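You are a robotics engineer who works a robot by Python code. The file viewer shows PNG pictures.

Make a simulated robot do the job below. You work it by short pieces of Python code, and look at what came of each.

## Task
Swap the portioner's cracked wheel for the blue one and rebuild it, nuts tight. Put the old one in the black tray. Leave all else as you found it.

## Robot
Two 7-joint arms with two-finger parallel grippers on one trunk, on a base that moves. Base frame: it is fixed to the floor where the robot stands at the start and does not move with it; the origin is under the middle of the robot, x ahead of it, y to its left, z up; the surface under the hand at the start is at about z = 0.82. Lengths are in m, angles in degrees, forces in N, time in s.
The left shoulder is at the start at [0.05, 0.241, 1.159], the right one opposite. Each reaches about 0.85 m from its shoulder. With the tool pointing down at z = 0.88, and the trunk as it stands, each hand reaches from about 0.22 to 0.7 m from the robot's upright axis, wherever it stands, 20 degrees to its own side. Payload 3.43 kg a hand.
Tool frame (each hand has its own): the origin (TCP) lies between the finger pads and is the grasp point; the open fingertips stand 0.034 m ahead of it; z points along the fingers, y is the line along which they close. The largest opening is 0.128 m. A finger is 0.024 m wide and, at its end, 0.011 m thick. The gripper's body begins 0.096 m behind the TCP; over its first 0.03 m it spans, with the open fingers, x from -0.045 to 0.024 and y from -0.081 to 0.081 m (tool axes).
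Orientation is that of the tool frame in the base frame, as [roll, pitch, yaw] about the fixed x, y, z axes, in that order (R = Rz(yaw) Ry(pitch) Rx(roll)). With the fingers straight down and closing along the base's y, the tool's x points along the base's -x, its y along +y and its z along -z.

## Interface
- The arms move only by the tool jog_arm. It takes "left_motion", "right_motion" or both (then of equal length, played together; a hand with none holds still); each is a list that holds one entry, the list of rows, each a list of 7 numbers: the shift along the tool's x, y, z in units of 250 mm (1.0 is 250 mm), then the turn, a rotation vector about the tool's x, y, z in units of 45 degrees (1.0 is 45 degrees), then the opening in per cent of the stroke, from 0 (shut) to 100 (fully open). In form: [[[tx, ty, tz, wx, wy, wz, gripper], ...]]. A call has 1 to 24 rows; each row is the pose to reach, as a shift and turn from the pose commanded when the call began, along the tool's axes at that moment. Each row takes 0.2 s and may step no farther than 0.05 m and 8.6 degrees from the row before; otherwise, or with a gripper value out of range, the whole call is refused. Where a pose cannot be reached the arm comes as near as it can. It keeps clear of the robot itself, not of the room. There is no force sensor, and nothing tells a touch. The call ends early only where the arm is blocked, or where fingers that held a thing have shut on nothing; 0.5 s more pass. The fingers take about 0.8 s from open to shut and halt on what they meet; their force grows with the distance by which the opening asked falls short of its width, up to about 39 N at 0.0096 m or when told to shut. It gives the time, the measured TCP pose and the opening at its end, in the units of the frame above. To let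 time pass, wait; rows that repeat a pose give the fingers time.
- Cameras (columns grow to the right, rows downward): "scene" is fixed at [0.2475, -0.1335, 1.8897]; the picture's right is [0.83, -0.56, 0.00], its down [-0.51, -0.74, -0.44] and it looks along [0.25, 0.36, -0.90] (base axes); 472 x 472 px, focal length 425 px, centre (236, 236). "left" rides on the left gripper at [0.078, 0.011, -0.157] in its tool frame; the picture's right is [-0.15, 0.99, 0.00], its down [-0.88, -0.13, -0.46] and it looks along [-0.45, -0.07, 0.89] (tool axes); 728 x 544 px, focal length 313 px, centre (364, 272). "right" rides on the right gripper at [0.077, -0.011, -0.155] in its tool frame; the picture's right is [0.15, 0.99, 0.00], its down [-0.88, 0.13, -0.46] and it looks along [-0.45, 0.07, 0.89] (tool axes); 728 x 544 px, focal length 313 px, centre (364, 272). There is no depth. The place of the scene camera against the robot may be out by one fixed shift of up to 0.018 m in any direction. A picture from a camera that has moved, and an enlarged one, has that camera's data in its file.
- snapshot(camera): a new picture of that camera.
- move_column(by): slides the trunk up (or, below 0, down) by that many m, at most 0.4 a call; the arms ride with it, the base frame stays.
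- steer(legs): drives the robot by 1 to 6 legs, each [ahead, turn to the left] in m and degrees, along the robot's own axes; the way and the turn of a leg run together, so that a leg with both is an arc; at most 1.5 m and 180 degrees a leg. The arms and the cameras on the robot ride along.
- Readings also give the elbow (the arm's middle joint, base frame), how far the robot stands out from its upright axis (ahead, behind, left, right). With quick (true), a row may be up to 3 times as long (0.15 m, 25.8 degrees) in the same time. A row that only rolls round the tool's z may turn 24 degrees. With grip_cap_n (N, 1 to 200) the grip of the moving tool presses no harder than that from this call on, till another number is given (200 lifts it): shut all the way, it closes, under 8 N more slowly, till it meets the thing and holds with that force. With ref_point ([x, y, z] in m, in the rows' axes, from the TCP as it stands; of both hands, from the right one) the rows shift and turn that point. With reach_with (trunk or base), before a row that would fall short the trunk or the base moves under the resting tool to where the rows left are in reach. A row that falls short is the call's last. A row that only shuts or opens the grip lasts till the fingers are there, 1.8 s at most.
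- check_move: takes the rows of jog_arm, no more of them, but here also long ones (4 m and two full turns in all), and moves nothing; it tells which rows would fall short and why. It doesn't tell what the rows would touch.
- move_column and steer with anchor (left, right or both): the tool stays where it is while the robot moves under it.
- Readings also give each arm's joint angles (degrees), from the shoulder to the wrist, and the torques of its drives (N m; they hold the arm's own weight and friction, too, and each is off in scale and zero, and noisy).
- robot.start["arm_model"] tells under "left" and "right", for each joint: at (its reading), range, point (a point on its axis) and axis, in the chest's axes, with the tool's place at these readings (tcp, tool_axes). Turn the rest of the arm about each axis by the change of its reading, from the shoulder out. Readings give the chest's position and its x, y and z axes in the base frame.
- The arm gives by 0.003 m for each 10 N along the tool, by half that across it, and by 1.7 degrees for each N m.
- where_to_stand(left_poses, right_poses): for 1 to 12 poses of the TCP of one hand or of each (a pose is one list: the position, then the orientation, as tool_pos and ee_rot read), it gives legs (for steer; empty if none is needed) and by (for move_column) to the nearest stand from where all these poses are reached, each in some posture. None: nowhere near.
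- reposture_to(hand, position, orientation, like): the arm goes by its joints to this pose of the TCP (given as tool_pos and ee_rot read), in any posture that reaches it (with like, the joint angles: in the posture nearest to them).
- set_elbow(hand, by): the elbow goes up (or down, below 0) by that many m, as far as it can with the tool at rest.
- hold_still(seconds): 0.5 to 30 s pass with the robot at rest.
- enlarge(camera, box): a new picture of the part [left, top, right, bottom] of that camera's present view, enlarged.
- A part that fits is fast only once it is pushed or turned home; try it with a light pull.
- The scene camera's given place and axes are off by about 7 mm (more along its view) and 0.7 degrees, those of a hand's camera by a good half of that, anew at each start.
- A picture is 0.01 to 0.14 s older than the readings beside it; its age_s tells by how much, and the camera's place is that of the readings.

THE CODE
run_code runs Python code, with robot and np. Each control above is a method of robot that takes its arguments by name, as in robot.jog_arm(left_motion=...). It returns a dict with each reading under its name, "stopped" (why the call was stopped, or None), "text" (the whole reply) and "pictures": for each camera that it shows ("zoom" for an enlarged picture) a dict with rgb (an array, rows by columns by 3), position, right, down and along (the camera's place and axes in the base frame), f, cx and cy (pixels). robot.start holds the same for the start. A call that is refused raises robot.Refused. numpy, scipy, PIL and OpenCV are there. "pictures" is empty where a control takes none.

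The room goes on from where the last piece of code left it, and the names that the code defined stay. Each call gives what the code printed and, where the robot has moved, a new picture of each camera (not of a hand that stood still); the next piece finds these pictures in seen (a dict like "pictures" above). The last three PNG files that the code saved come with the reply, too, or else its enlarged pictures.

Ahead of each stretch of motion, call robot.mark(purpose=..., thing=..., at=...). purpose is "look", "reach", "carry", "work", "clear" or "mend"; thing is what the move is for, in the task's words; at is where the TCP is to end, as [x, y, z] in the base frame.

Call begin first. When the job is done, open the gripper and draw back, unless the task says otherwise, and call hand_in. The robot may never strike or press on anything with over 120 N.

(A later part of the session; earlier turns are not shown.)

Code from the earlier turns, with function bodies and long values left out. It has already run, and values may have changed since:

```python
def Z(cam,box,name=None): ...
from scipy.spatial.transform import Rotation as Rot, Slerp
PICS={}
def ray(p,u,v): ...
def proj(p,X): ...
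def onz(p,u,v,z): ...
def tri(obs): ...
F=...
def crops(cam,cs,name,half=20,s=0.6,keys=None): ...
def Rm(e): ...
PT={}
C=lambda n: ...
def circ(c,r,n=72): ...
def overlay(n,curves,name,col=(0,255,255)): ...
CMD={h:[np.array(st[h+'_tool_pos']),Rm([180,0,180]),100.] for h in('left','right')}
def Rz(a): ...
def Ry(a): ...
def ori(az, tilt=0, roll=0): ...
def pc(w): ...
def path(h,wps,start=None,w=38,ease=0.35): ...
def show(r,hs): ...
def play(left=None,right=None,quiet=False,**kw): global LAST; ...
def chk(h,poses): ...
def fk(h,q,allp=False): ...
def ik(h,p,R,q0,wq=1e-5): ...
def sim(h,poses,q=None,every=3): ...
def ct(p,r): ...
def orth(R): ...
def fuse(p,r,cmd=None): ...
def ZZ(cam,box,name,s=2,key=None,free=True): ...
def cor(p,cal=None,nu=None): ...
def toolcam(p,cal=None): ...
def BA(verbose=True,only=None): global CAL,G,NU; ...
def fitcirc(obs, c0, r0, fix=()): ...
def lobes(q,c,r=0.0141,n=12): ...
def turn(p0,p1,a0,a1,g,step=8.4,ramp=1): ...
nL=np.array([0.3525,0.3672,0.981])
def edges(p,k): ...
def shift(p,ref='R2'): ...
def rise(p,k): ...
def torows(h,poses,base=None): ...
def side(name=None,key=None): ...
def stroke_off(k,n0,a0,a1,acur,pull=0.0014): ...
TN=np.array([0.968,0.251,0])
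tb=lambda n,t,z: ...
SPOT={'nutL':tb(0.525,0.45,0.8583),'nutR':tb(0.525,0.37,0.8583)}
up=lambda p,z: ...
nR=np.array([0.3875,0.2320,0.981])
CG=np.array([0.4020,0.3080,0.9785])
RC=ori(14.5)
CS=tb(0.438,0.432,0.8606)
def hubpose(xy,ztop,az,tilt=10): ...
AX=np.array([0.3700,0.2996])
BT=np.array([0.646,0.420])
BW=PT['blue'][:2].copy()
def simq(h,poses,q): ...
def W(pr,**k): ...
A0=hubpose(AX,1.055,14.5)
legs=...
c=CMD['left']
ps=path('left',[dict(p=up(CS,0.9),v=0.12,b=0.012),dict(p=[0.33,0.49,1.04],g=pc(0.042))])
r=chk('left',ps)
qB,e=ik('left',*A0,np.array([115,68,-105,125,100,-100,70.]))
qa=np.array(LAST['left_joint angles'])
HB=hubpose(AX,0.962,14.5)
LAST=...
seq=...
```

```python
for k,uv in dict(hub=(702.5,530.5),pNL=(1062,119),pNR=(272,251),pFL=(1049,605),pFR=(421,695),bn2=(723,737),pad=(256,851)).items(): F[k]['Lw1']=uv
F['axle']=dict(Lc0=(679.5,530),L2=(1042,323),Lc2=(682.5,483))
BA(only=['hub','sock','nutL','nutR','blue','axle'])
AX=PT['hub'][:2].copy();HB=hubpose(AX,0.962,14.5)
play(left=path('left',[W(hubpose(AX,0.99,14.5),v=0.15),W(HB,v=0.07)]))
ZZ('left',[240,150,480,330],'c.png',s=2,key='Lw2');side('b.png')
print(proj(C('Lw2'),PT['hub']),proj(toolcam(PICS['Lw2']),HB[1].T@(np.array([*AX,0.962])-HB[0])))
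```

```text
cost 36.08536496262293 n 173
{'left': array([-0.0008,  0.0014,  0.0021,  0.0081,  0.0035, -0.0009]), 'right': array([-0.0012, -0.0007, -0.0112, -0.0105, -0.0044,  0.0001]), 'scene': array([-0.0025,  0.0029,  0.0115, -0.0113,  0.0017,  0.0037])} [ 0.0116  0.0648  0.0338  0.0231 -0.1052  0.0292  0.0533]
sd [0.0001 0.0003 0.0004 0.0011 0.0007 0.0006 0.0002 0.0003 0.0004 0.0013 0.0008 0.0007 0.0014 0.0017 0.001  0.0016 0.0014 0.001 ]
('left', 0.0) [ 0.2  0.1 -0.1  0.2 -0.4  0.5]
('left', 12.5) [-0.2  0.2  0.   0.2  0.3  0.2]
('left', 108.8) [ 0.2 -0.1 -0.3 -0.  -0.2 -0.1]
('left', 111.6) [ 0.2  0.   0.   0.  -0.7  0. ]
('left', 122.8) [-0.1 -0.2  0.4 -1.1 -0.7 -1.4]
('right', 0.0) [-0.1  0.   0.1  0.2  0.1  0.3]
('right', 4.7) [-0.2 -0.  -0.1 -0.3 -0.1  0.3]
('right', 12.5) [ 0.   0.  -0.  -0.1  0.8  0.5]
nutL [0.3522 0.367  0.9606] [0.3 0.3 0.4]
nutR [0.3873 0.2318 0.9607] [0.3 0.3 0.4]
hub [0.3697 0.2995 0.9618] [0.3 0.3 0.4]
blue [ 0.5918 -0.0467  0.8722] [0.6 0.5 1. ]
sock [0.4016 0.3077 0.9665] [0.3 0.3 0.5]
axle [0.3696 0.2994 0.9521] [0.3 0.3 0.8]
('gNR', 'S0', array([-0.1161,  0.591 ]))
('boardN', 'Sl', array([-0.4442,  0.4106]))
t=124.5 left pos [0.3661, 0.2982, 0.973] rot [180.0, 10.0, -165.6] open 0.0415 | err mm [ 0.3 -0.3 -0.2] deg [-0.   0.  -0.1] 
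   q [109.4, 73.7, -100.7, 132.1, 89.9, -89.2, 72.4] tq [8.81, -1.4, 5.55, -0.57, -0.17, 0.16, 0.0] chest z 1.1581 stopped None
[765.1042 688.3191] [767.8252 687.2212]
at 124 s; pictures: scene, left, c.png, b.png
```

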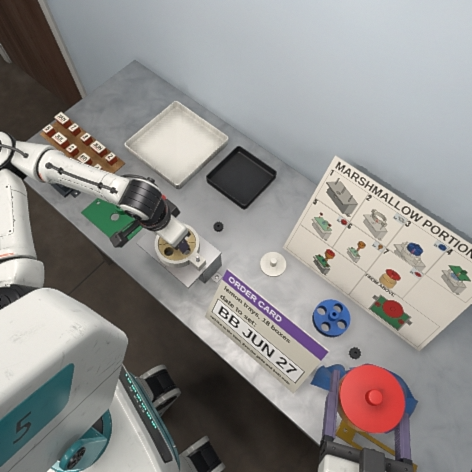

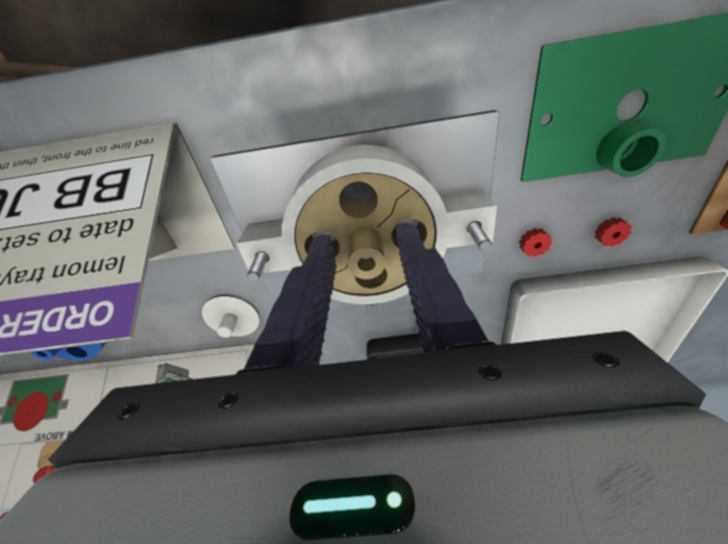

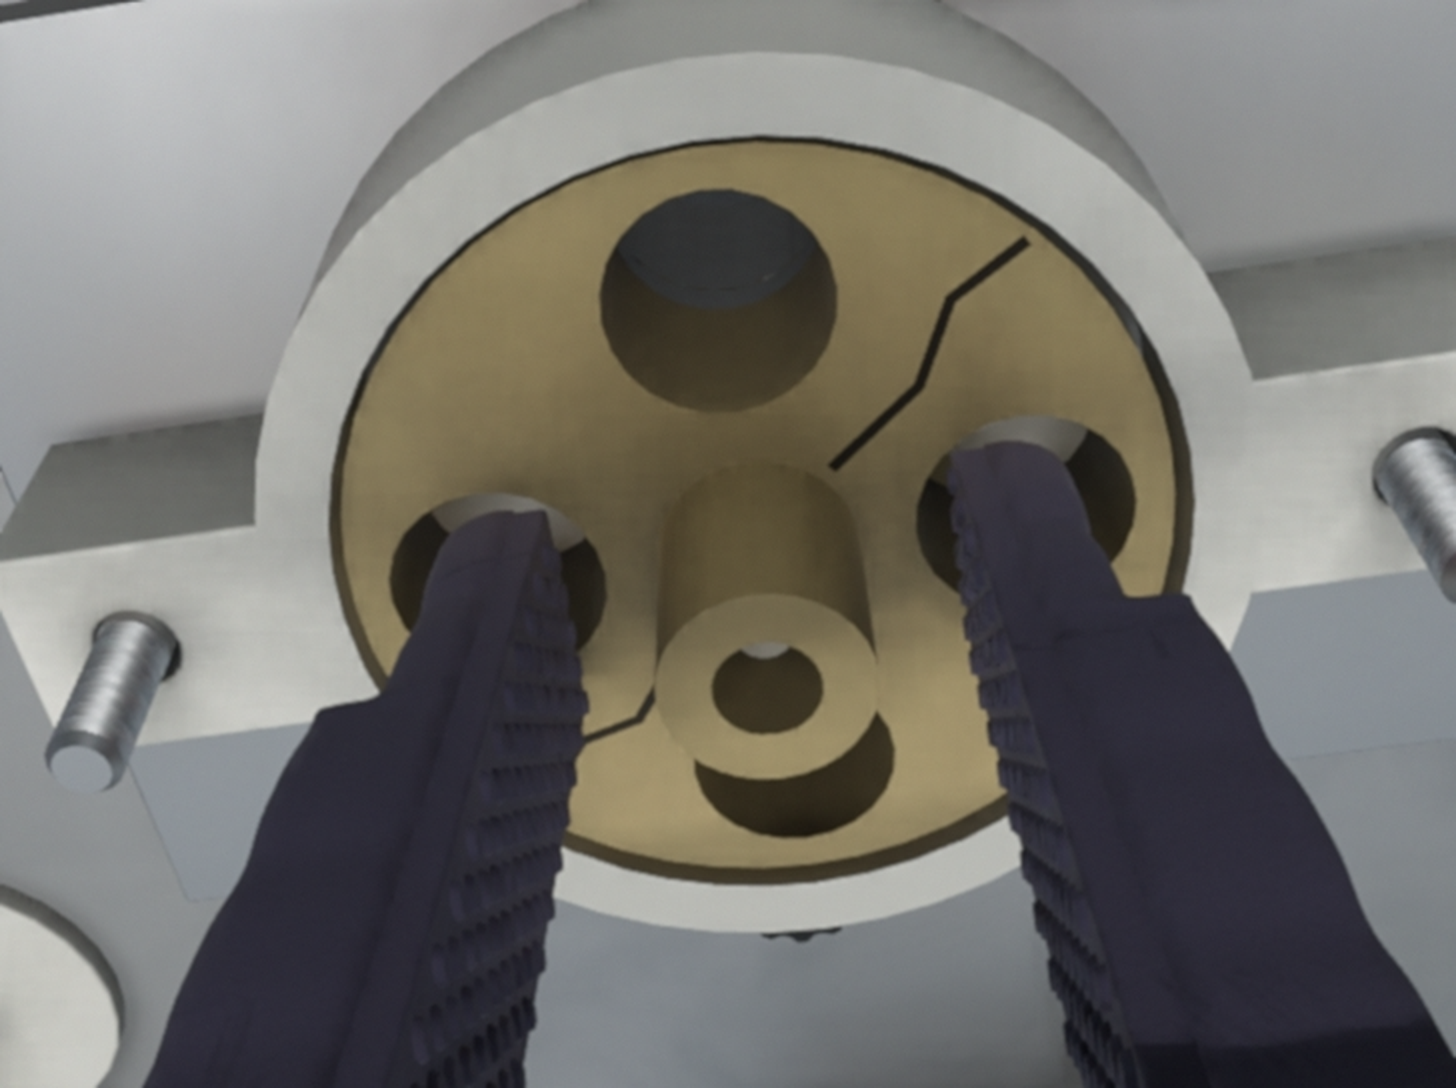

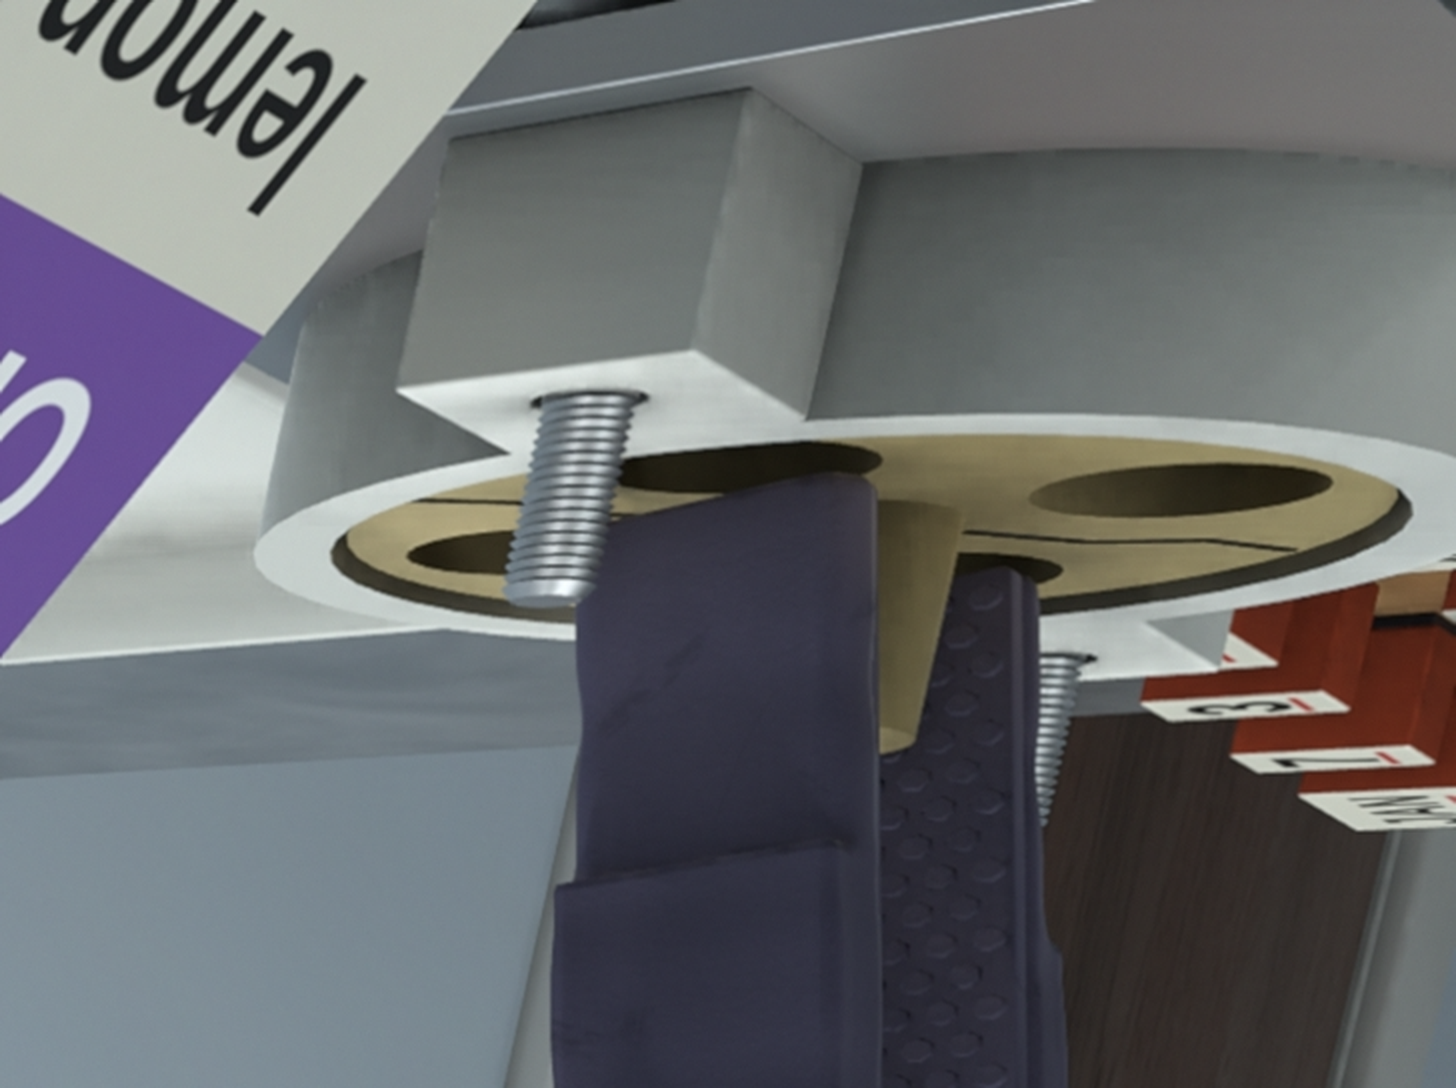

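```python
robot.mark(purpose='carry',thing='cracked wheel',at=list(map(float,hubpose(BT,0.876,14.5)[0])))
play(left=[(*HB,0)]+path('left',[W(hubpose(AX,1.012,14.5),v=0.04)],start=[*HB,0]))
ZZ('left',[240,150,480,330],'c.png',s=2,key='Lw3');side('b.png',key='Rw3');ZZ('scene',[200,138,285,223],'a.png',key='Stray');
```

```text
t=127.2 left pos [0.366, 0.2976, 1.0223] rot [180.0, 10.0, -165.6] open 0.0215 | err mm [ 0.2 -0.9 -0.9] deg [-0.   0.  -0.1] 
   q [114.1, 72.1, -95.2, 129.5, 97.5, -95.8, 71.6] tq [10.52, -2.4, 6.38, -2.31, -0.11, -0.01, -0.07] chest z 1.1581 stopped None
at 127 s; pictures: scene, left, c.png, b.png, a.png
```

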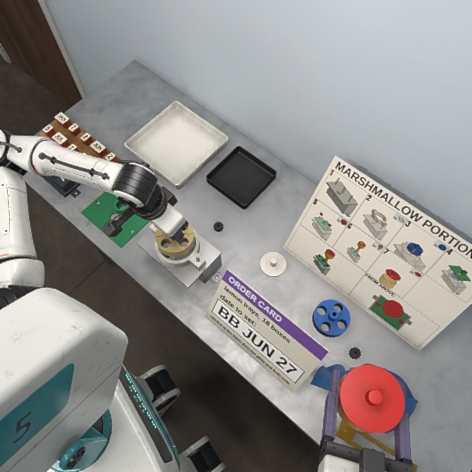

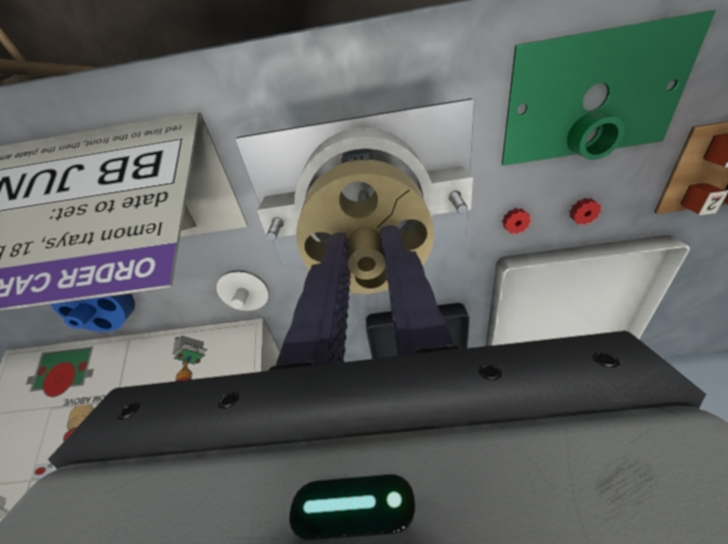

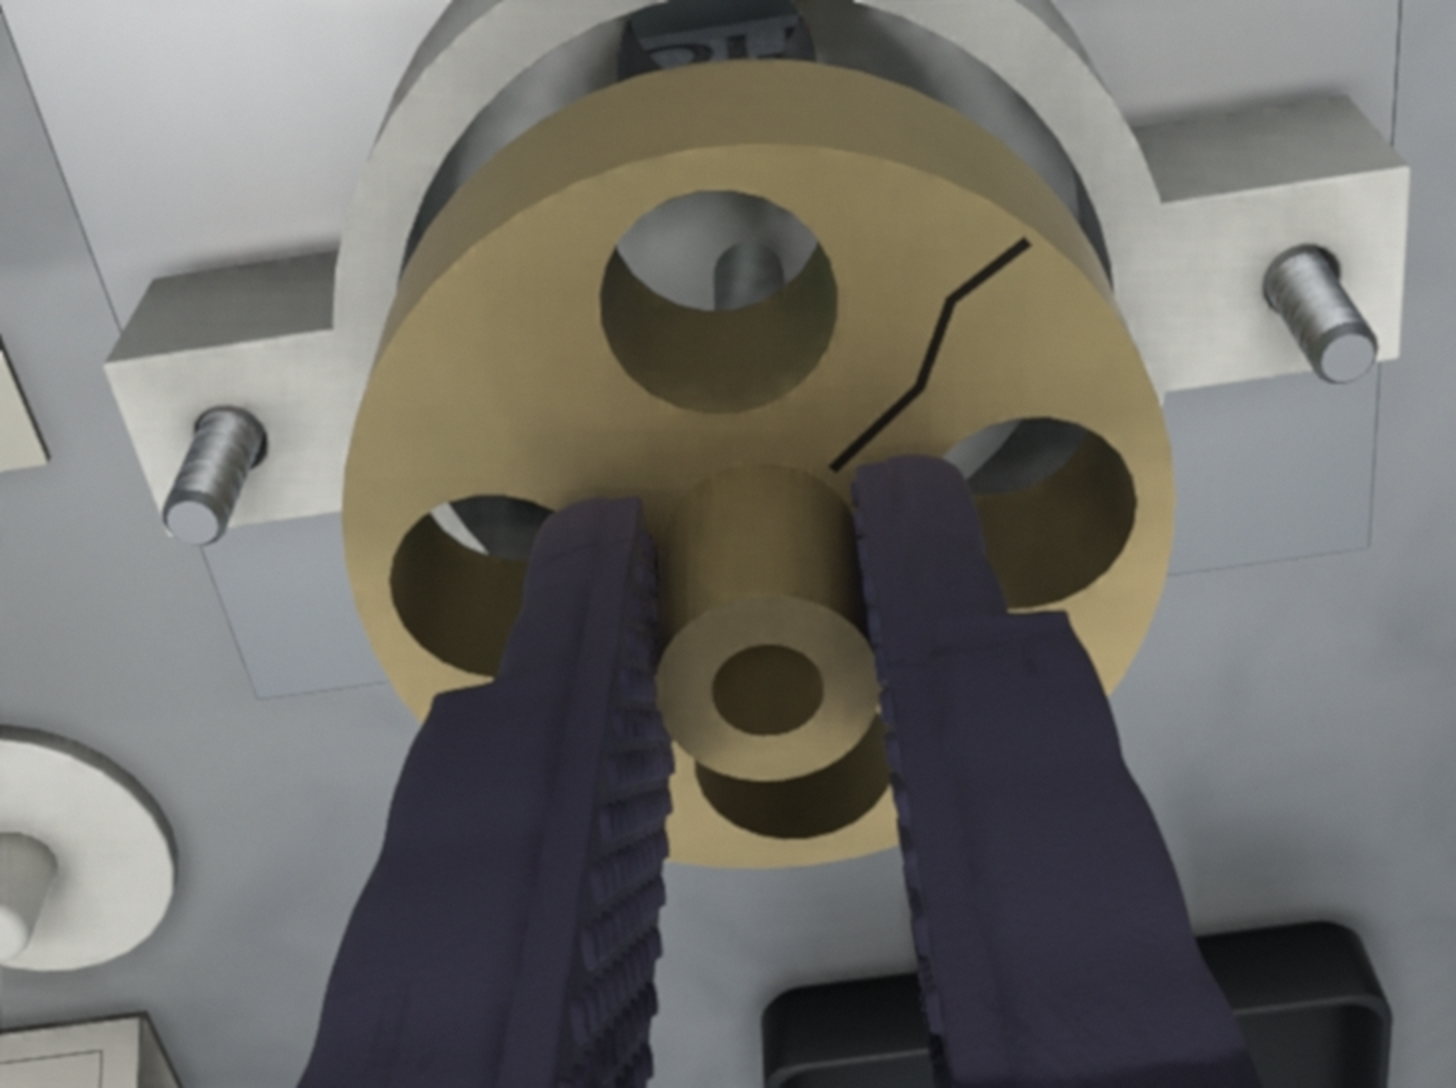

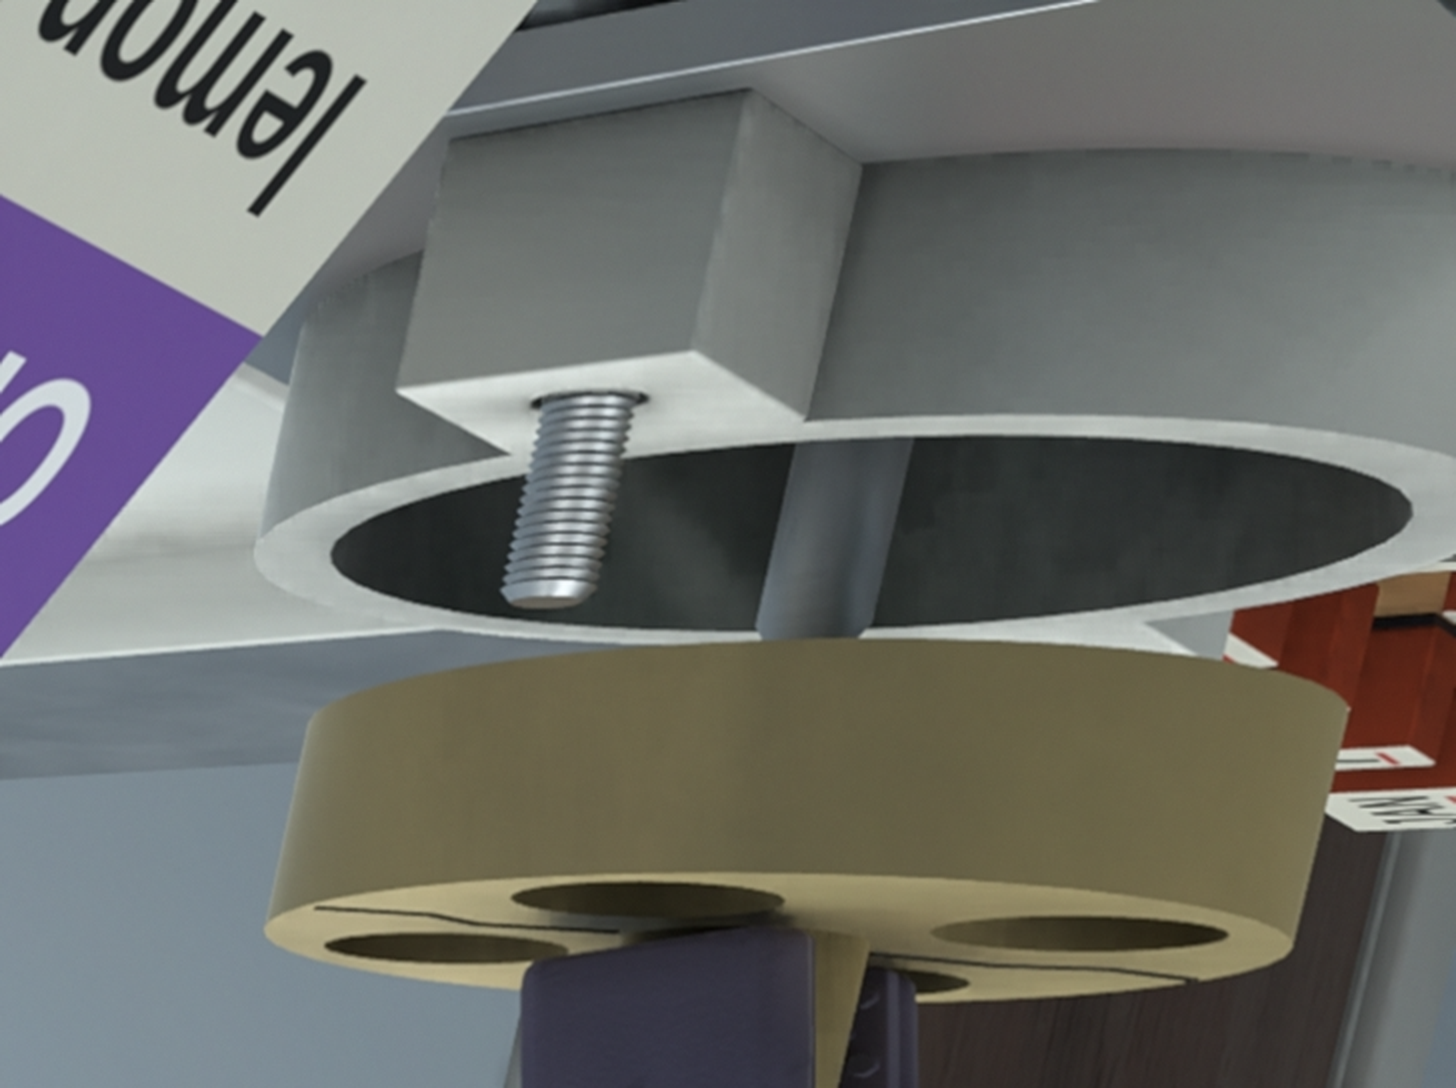

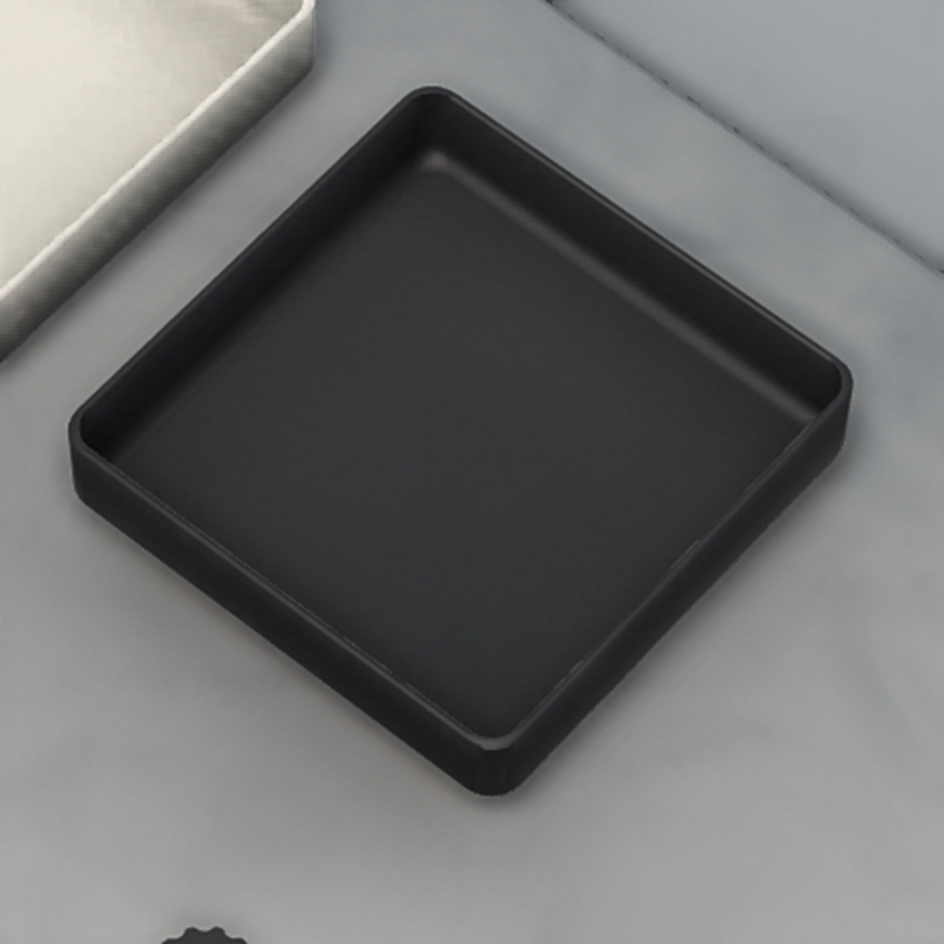

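```python
q=C('Stray');b0=onz(q,492,796,0.8205);print(b0,[(z,proj(q,up(b0,z))) for z in(0.84,0.845,0.85)])
cs=np.array([onz(q,*uv,0.845) for uv in[(431,86),(853,382),(494,749),(69,430)]]);print(cs,cs.mean(0))
BT=cs.mean(0)[:2]-0.003*TN[:2]
ps=path('left',[W(hubpose(AX,1.035,14.5),v=0.1,b=0.02),W(hubpose(BT,0.975,14.5),b=0.05),W(hubpose(BT,0.905,14.5),v=0.15),W(hubpose(BT,0.884,14.5),v=0.07),W(hubpose(BT,0.8748,14.5),v=0.025)])
r=chk('left',ps[:24]);assert 'every row' in r['text']
play(left=ps)
ZZ('left',[180,100,560,385],'c.png',s=1,key='Lw4',free=False);side('b.png',key='Raxle');ZZ('scene',[130,200,220,290],'a.png',key='S4');
```

```text
[0.5952 0.3333 0.8205] [(0.84, array([493.3716, 758.6268])), (0.845, array([493.7299, 748.8641])), (0.85, array([494.091 , 739.0263]))]
[[0.6984 0.5094 0.845 ]
 [0.7348 0.3695 0.845 ]
 [0.5952 0.3333 0.845 ]
 [0.559  0.4729 0.845 ]] [0.6469 0.4213 0.845 ]
every row is in reach
t=130.8 left pos [0.6407, 0.42, 0.8864] rot [180.0, 10.0, -165.6] open 0.0215 | err mm [0.6 0.5 0.4] deg [-0.   0.  -0.1] 
   q [89.9, 39.2, -100.1, 45.8, 93.6, -73.3, 21.3] tq [19.25, 0.33, 4.74, -0.43, -0.1, 0.44, 0.08] chest z 1.1591 stopped None
at 131 s; pictures: scene, left, c.png, b.png, a.png
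```

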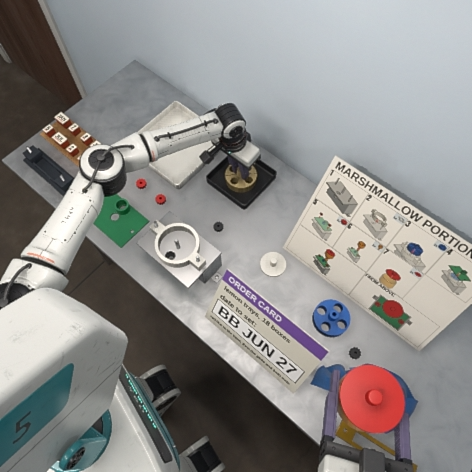

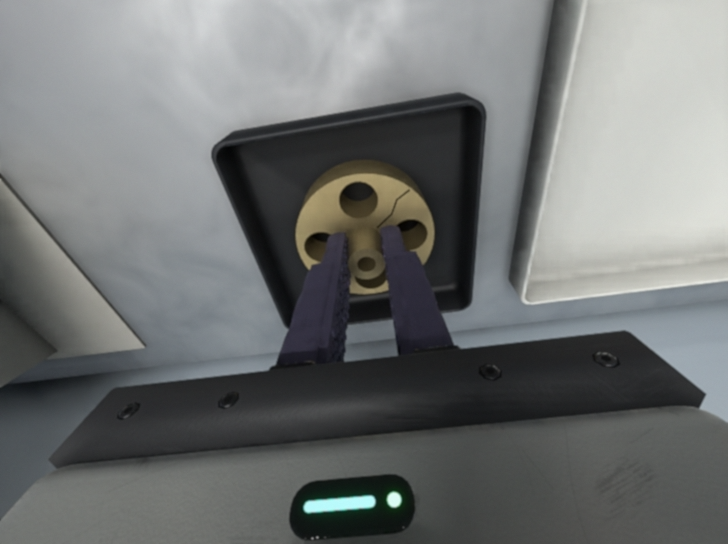

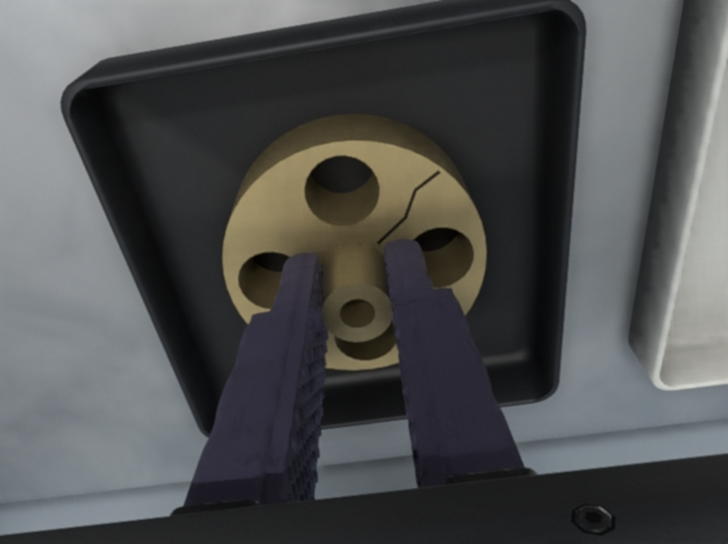

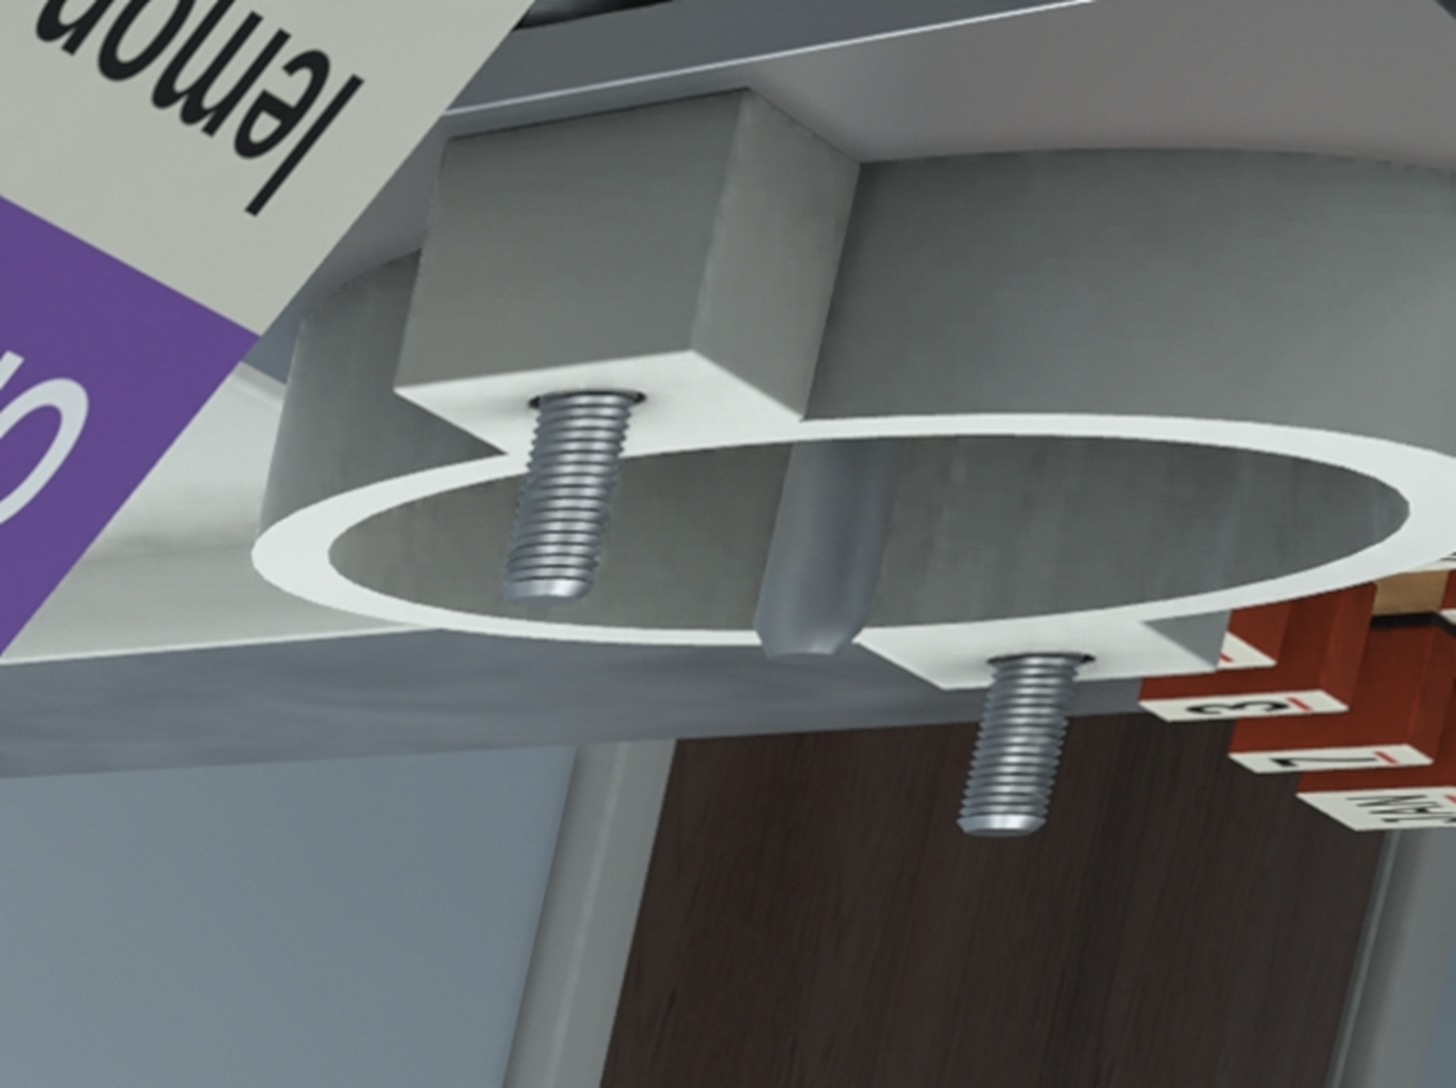

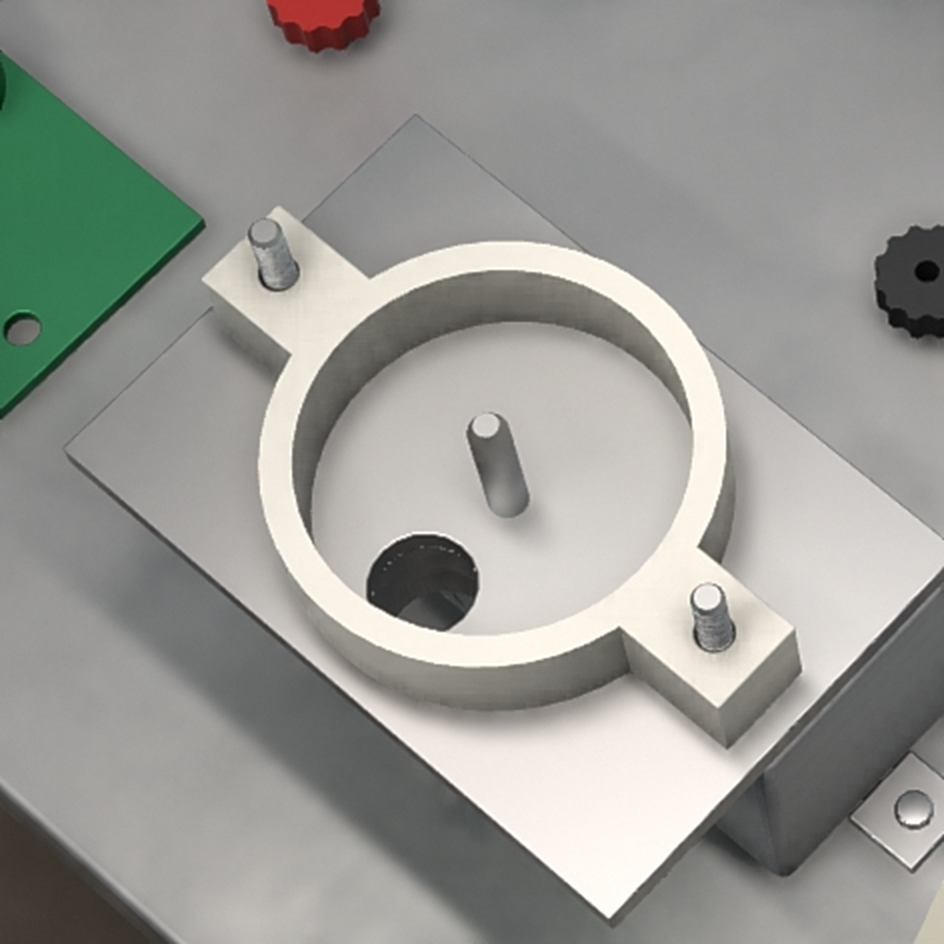

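```python
BW=PT['blue'][:2].copy();AZB=18.6
c=CMD['left']
ps=path('left',[W(hubpose(BT,0.91,14.5),v=0.12),W(hubpose(BT,0.96,14.5),b=0.04),W(hubpose([0.565,0.17],0.99,16),b=0.1),W(hubpose(BW,0.96,AZB),b=0.04),W(hubpose(BW,0.91,AZB),v=0.12)],start=[c[0],c[1],pc(0.042)])
sim('left',ps,every=4)
r=chk('left',ps[:23]+[(*hubpose(BW,0.8723,AZB),30)]);assert 'every row' in r['text']
robot.mark(purpose='clear',thing='cracked wheel',at=list(map(float,c[0])))
play(left=[(c[0],c[1],pc(0.042))])
robot.mark(purpose='reach',thing='blue wheel',at=list(map(float,hubpose(BW,0.8723,AZB)[0])))
play(left=ps)
ZZ('left',[240,130,480,310],'c.png',s=2,key='Lb0');print(proj(C('Lb0'),PT['blue']))
ZZ('right',[330,0,728,298],'b.png',s=1.5);
```

```text
0 [0.64 0.42 0.89] [  90.   39. -100.   46.   93.  -74.   22.] 0.0 elbow [0.3  0.42 1.16]
4 [0.626 0.375 0.977] [ 100.   41. -100.   58.   93.  -83.   32.] 0.0 elbow [0.29 0.43 1.2 ]
8 [0.58  0.222 0.994] [104.  35. -99.  79.  93. -86.  59.] 0.0 elbow [0.31 0.4  1.22]
12 [0.574 0.064 0.987] [102.  13. -98.  69.  93. -86.  74.] 0.0 elbow [0.35 0.29 1.22]
16 [ 0.588 -0.048  0.939] [  95.  -11. -100.   42.   92.  -84.   72.] 0.0 elbow [0.35 0.16 1.18]
18 [ 0.588 -0.048  0.921] [  94.  -11. -101.   42.   91.  -82.   72.] 0.0 elbow [0.35 0.16 1.18]
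every row is in reach
t=131.6 left pos [0.6405, 0.4196, 0.885] rot [180.0, 9.9, -165.6] open 0.0421 | err mm [ 0.4  0.1 -1. ] deg [-0.   0.1 -0.1] 
   q [89.8, 39.2, -100.1, 45.8, 93.6, -73.2, 21.2] tq [19.69, 0.03, 4.79, -0.38, -0.07, 0.31, 0.05] chest z 1.1591 stopped None
t=135.8 left pos [0.5883, -0.051, 0.9202] rot [179.9, 9.9, -161.7] open 0.0421 | err mm [ 0.3 -3.  -1. ] deg [ 0.1  0.1 -0.3] 
   q [93.6, -11.2, -100.5, 41.7, 91.2, -82.1, 71.6] tq [19.87, 0.79, 4.21, -0.82, -0.17, 0.18, 0.08] chest z 1.1591 stopped None
[768.2322 623.2897]
at 136 s; pictures: scene, left, c.png, b.png
```

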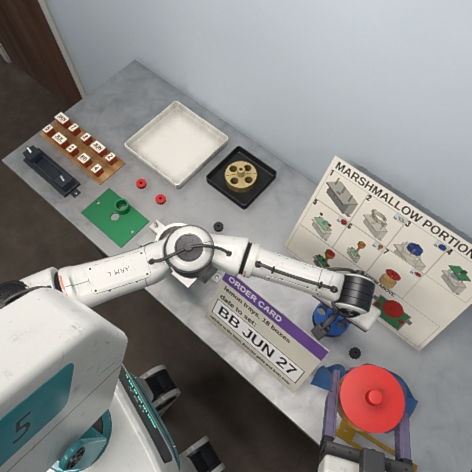

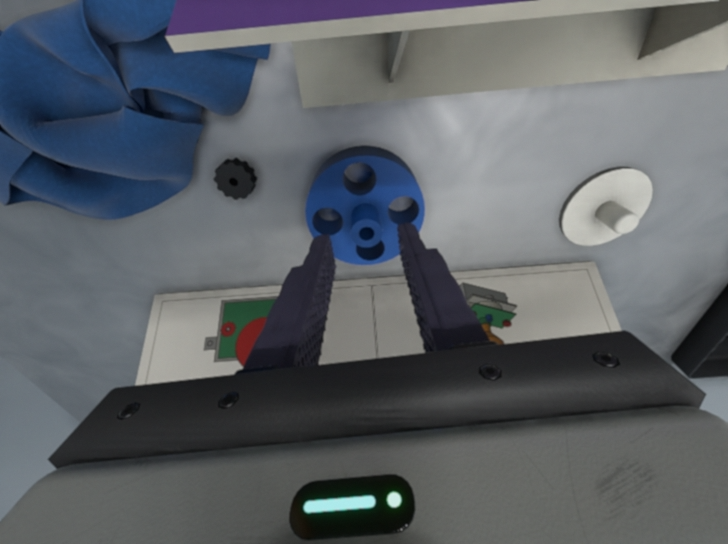

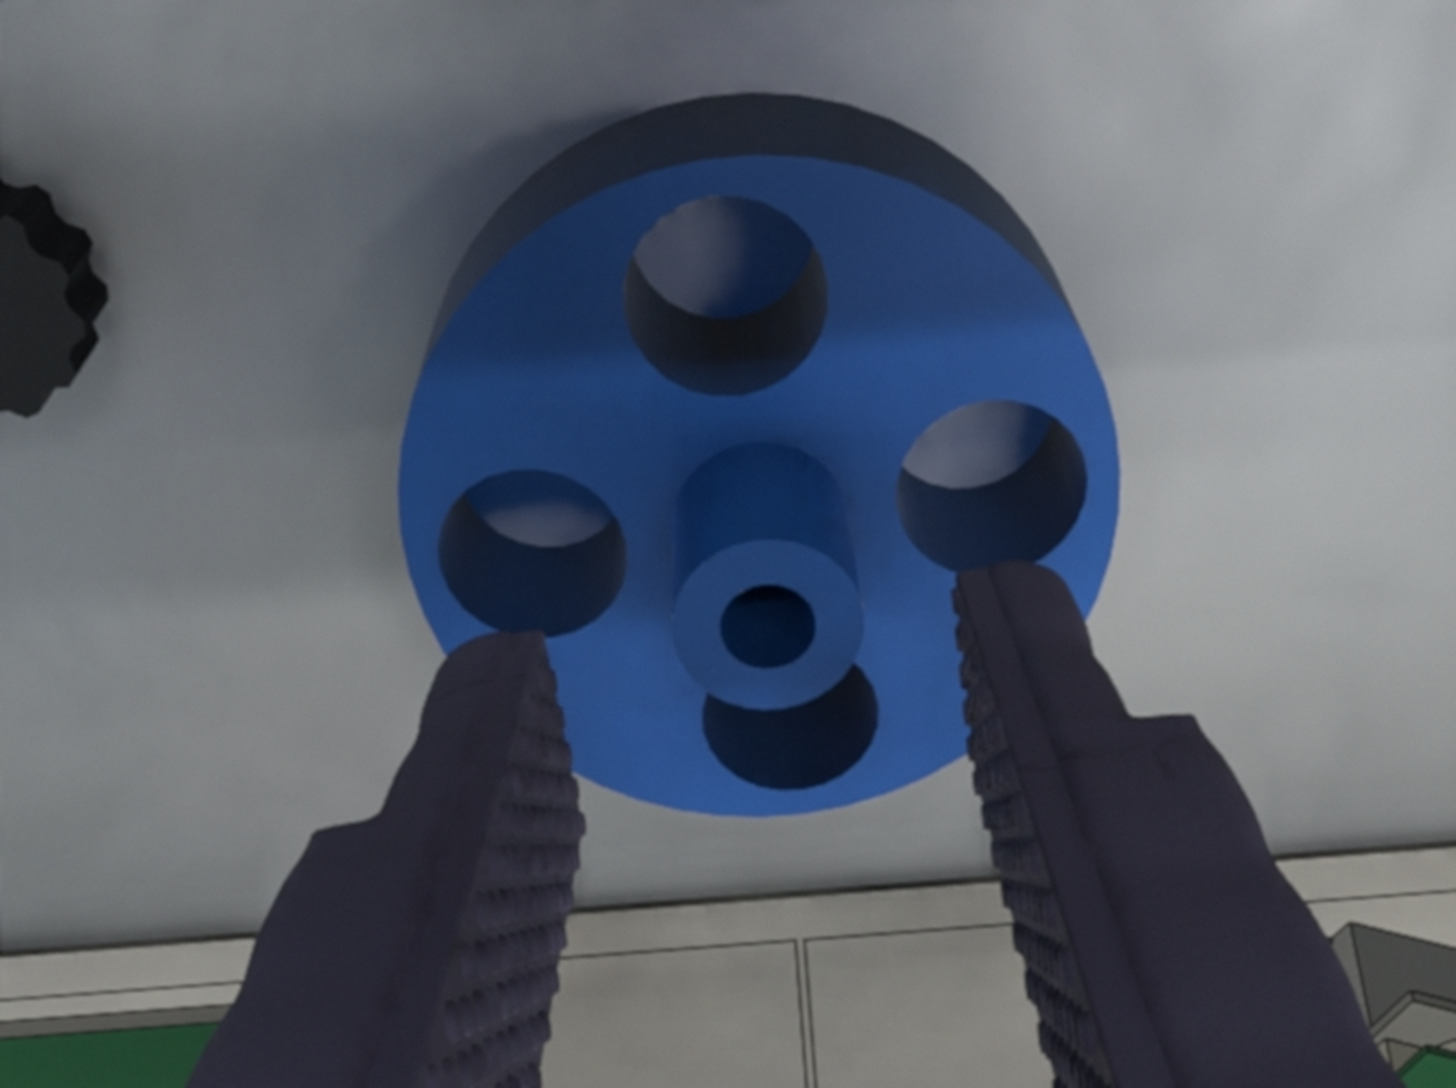

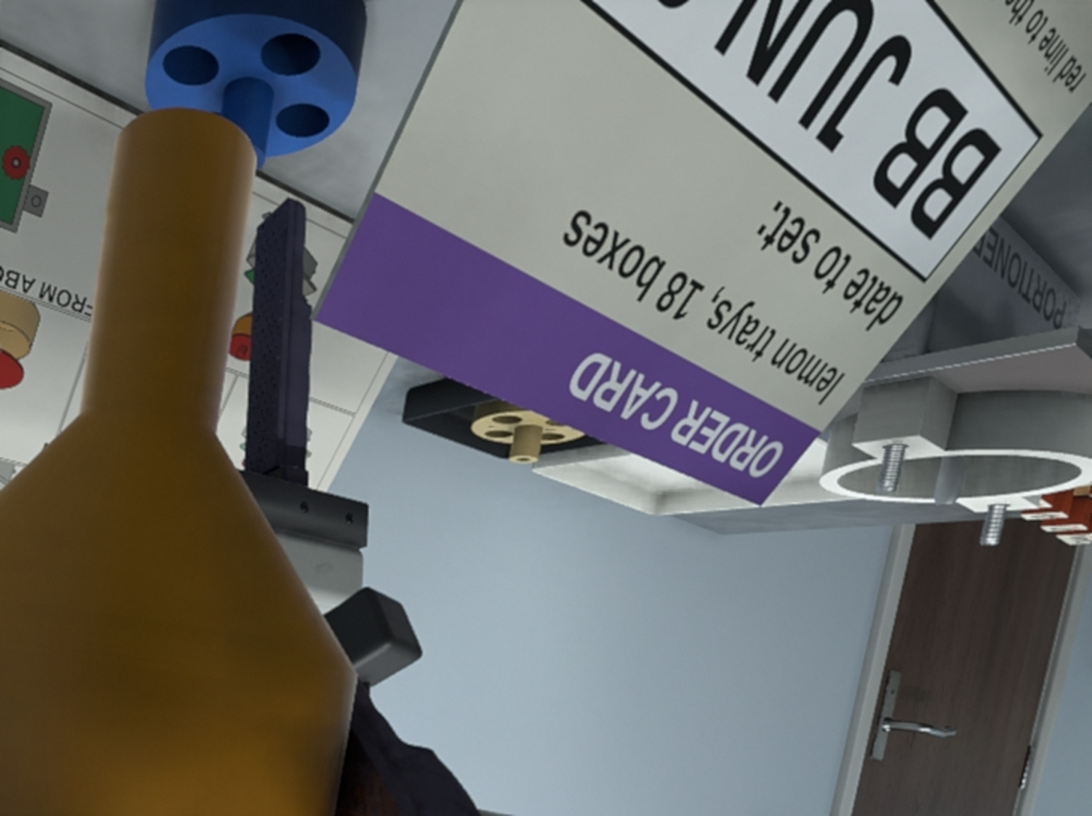

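```python
def cmdcam(p,c=None):
    c=c or CMD[p['cam']];q=toolcam(p);q['position']=c[0]+c[1]@q['position']
    for k in('right','down','along'): q[k]=c[1]@q[k]
    return q
X=onz(cmdcam(PICS['Lb0']),768,626.5,0.8723);print(X,X[:2]-BW)
BW2=BW+0.7*(X[:2]-BW)
BG=hubpose(BW2,0.8725,AZB)
play(left=path('left',[W(BG,v=0.07)]))
ZZ('left',[240,150,480,330],'c.png',s=2,key='Lb1');
```

```text
[ 0.5927 -0.0452  0.8723] [0.0009 0.0015]
t=137.2 left pos [0.5883, -0.0475, 0.8817] rot [179.9, 10.0, -161.7] open 0.0421 | err mm [-0.3 -0.5 -2. ] deg [ 0.1  0.  -0.3] 
   q [89.6, -11.4, -101.4, 40.6, 88.8, -79.2, 71.5] tq [20.32, 0.35, 4.23, -0.52, -0.12, 0.17, 0.03] chest z 1.1591 stopped None
at 137 s; pictures: scene, left, c.png
```

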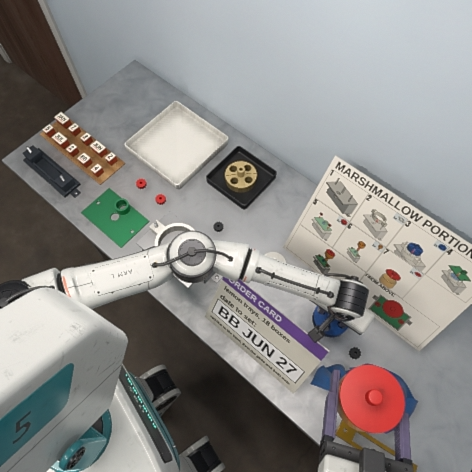

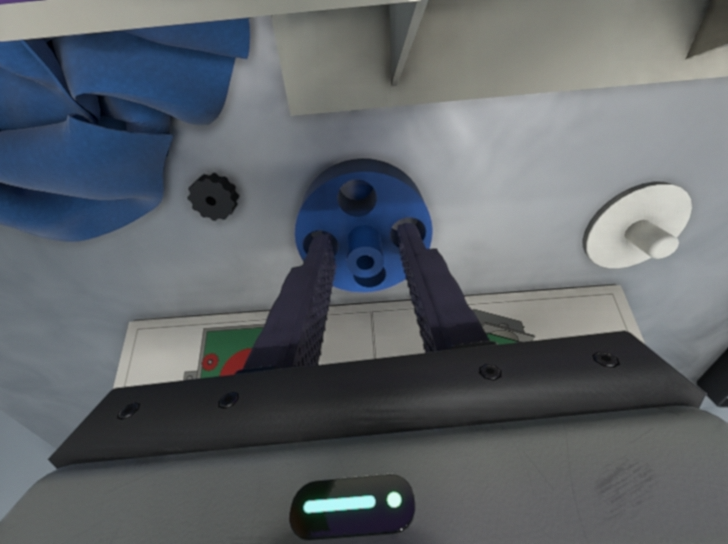

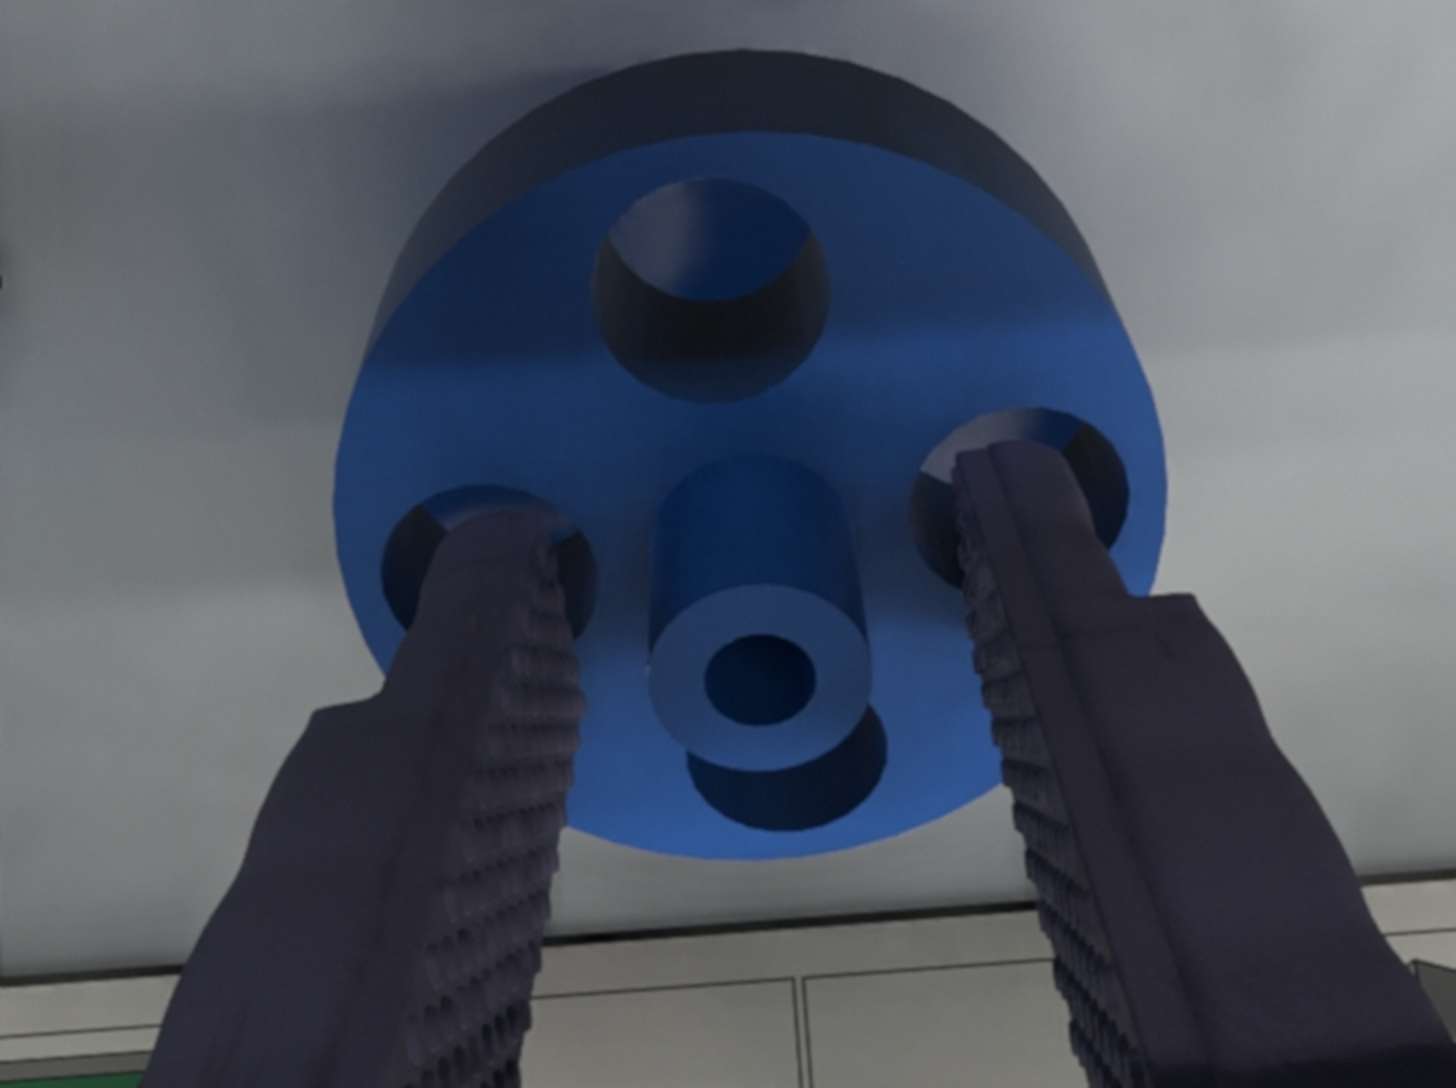

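```python
BG=hubpose(BW+[-0.0001,0.0001],0.8725,AZB)
ps=path('left',[W(hubpose(BW,0.89,AZB),v=0.08),W(hubpose(BW,0.95,AZB),v=0.15,b=0.035),W(hubpose([0.525,0.2],1.045,16),b=0.09),W(hubpose(AX,1.04,14.5),b=0.025),W(hubpose(AX,1.012,14.5),v=0.05)],start=[*BG,0])
r=chk('left',ps[:24]);assert 'every row' in r['text']
robot.mark(purpose='carry',thing='blue wheel',at=list(map(float,HB[0])))
play(left=[(*BG,pc(0.036)),(*BG,0)])
assert 0.019<LAST['left_opening']<0.024
play(left=ps)
ZZ('left',[240,150,480,330],'c.png',s=2,key='Lb2');side('b.png',key='Rb2');
```

```text
every row is in reach
t=138.0 left pos [0.5879, -0.0489, 0.8835] rot [179.9, 10.0, -161.7] open 0.0213 | err mm [-0.  -1.  -0.2] deg [ 0.1  0.  -0.3] 
   q [89.6, -11.6, -101.3, 40.7, 88.7, -79.2, 71.7] tq [19.81, -0.51, 4.24, -1.1, -0.06, 0.04, -0.04] chest z 1.1591 stopped None
t=142.1 left pos [0.366, 0.2989, 1.0228] rot [-179.9, 9.9, -165.6] open 0.0213 | err mm [ 0.2  0.4 -0.4] deg [-0.1  0.1 -0.1] 
   q [112.4, 72.5, -93.4, 129.5, 97.3, -96.2, 71.4] tq [9.22, -2.24, 5.86, -2.18, -0.21, 0.19, -0.07] chest z 1.1593 stopped None
at 142 s; pictures: scene, left, c.png, b.png
```

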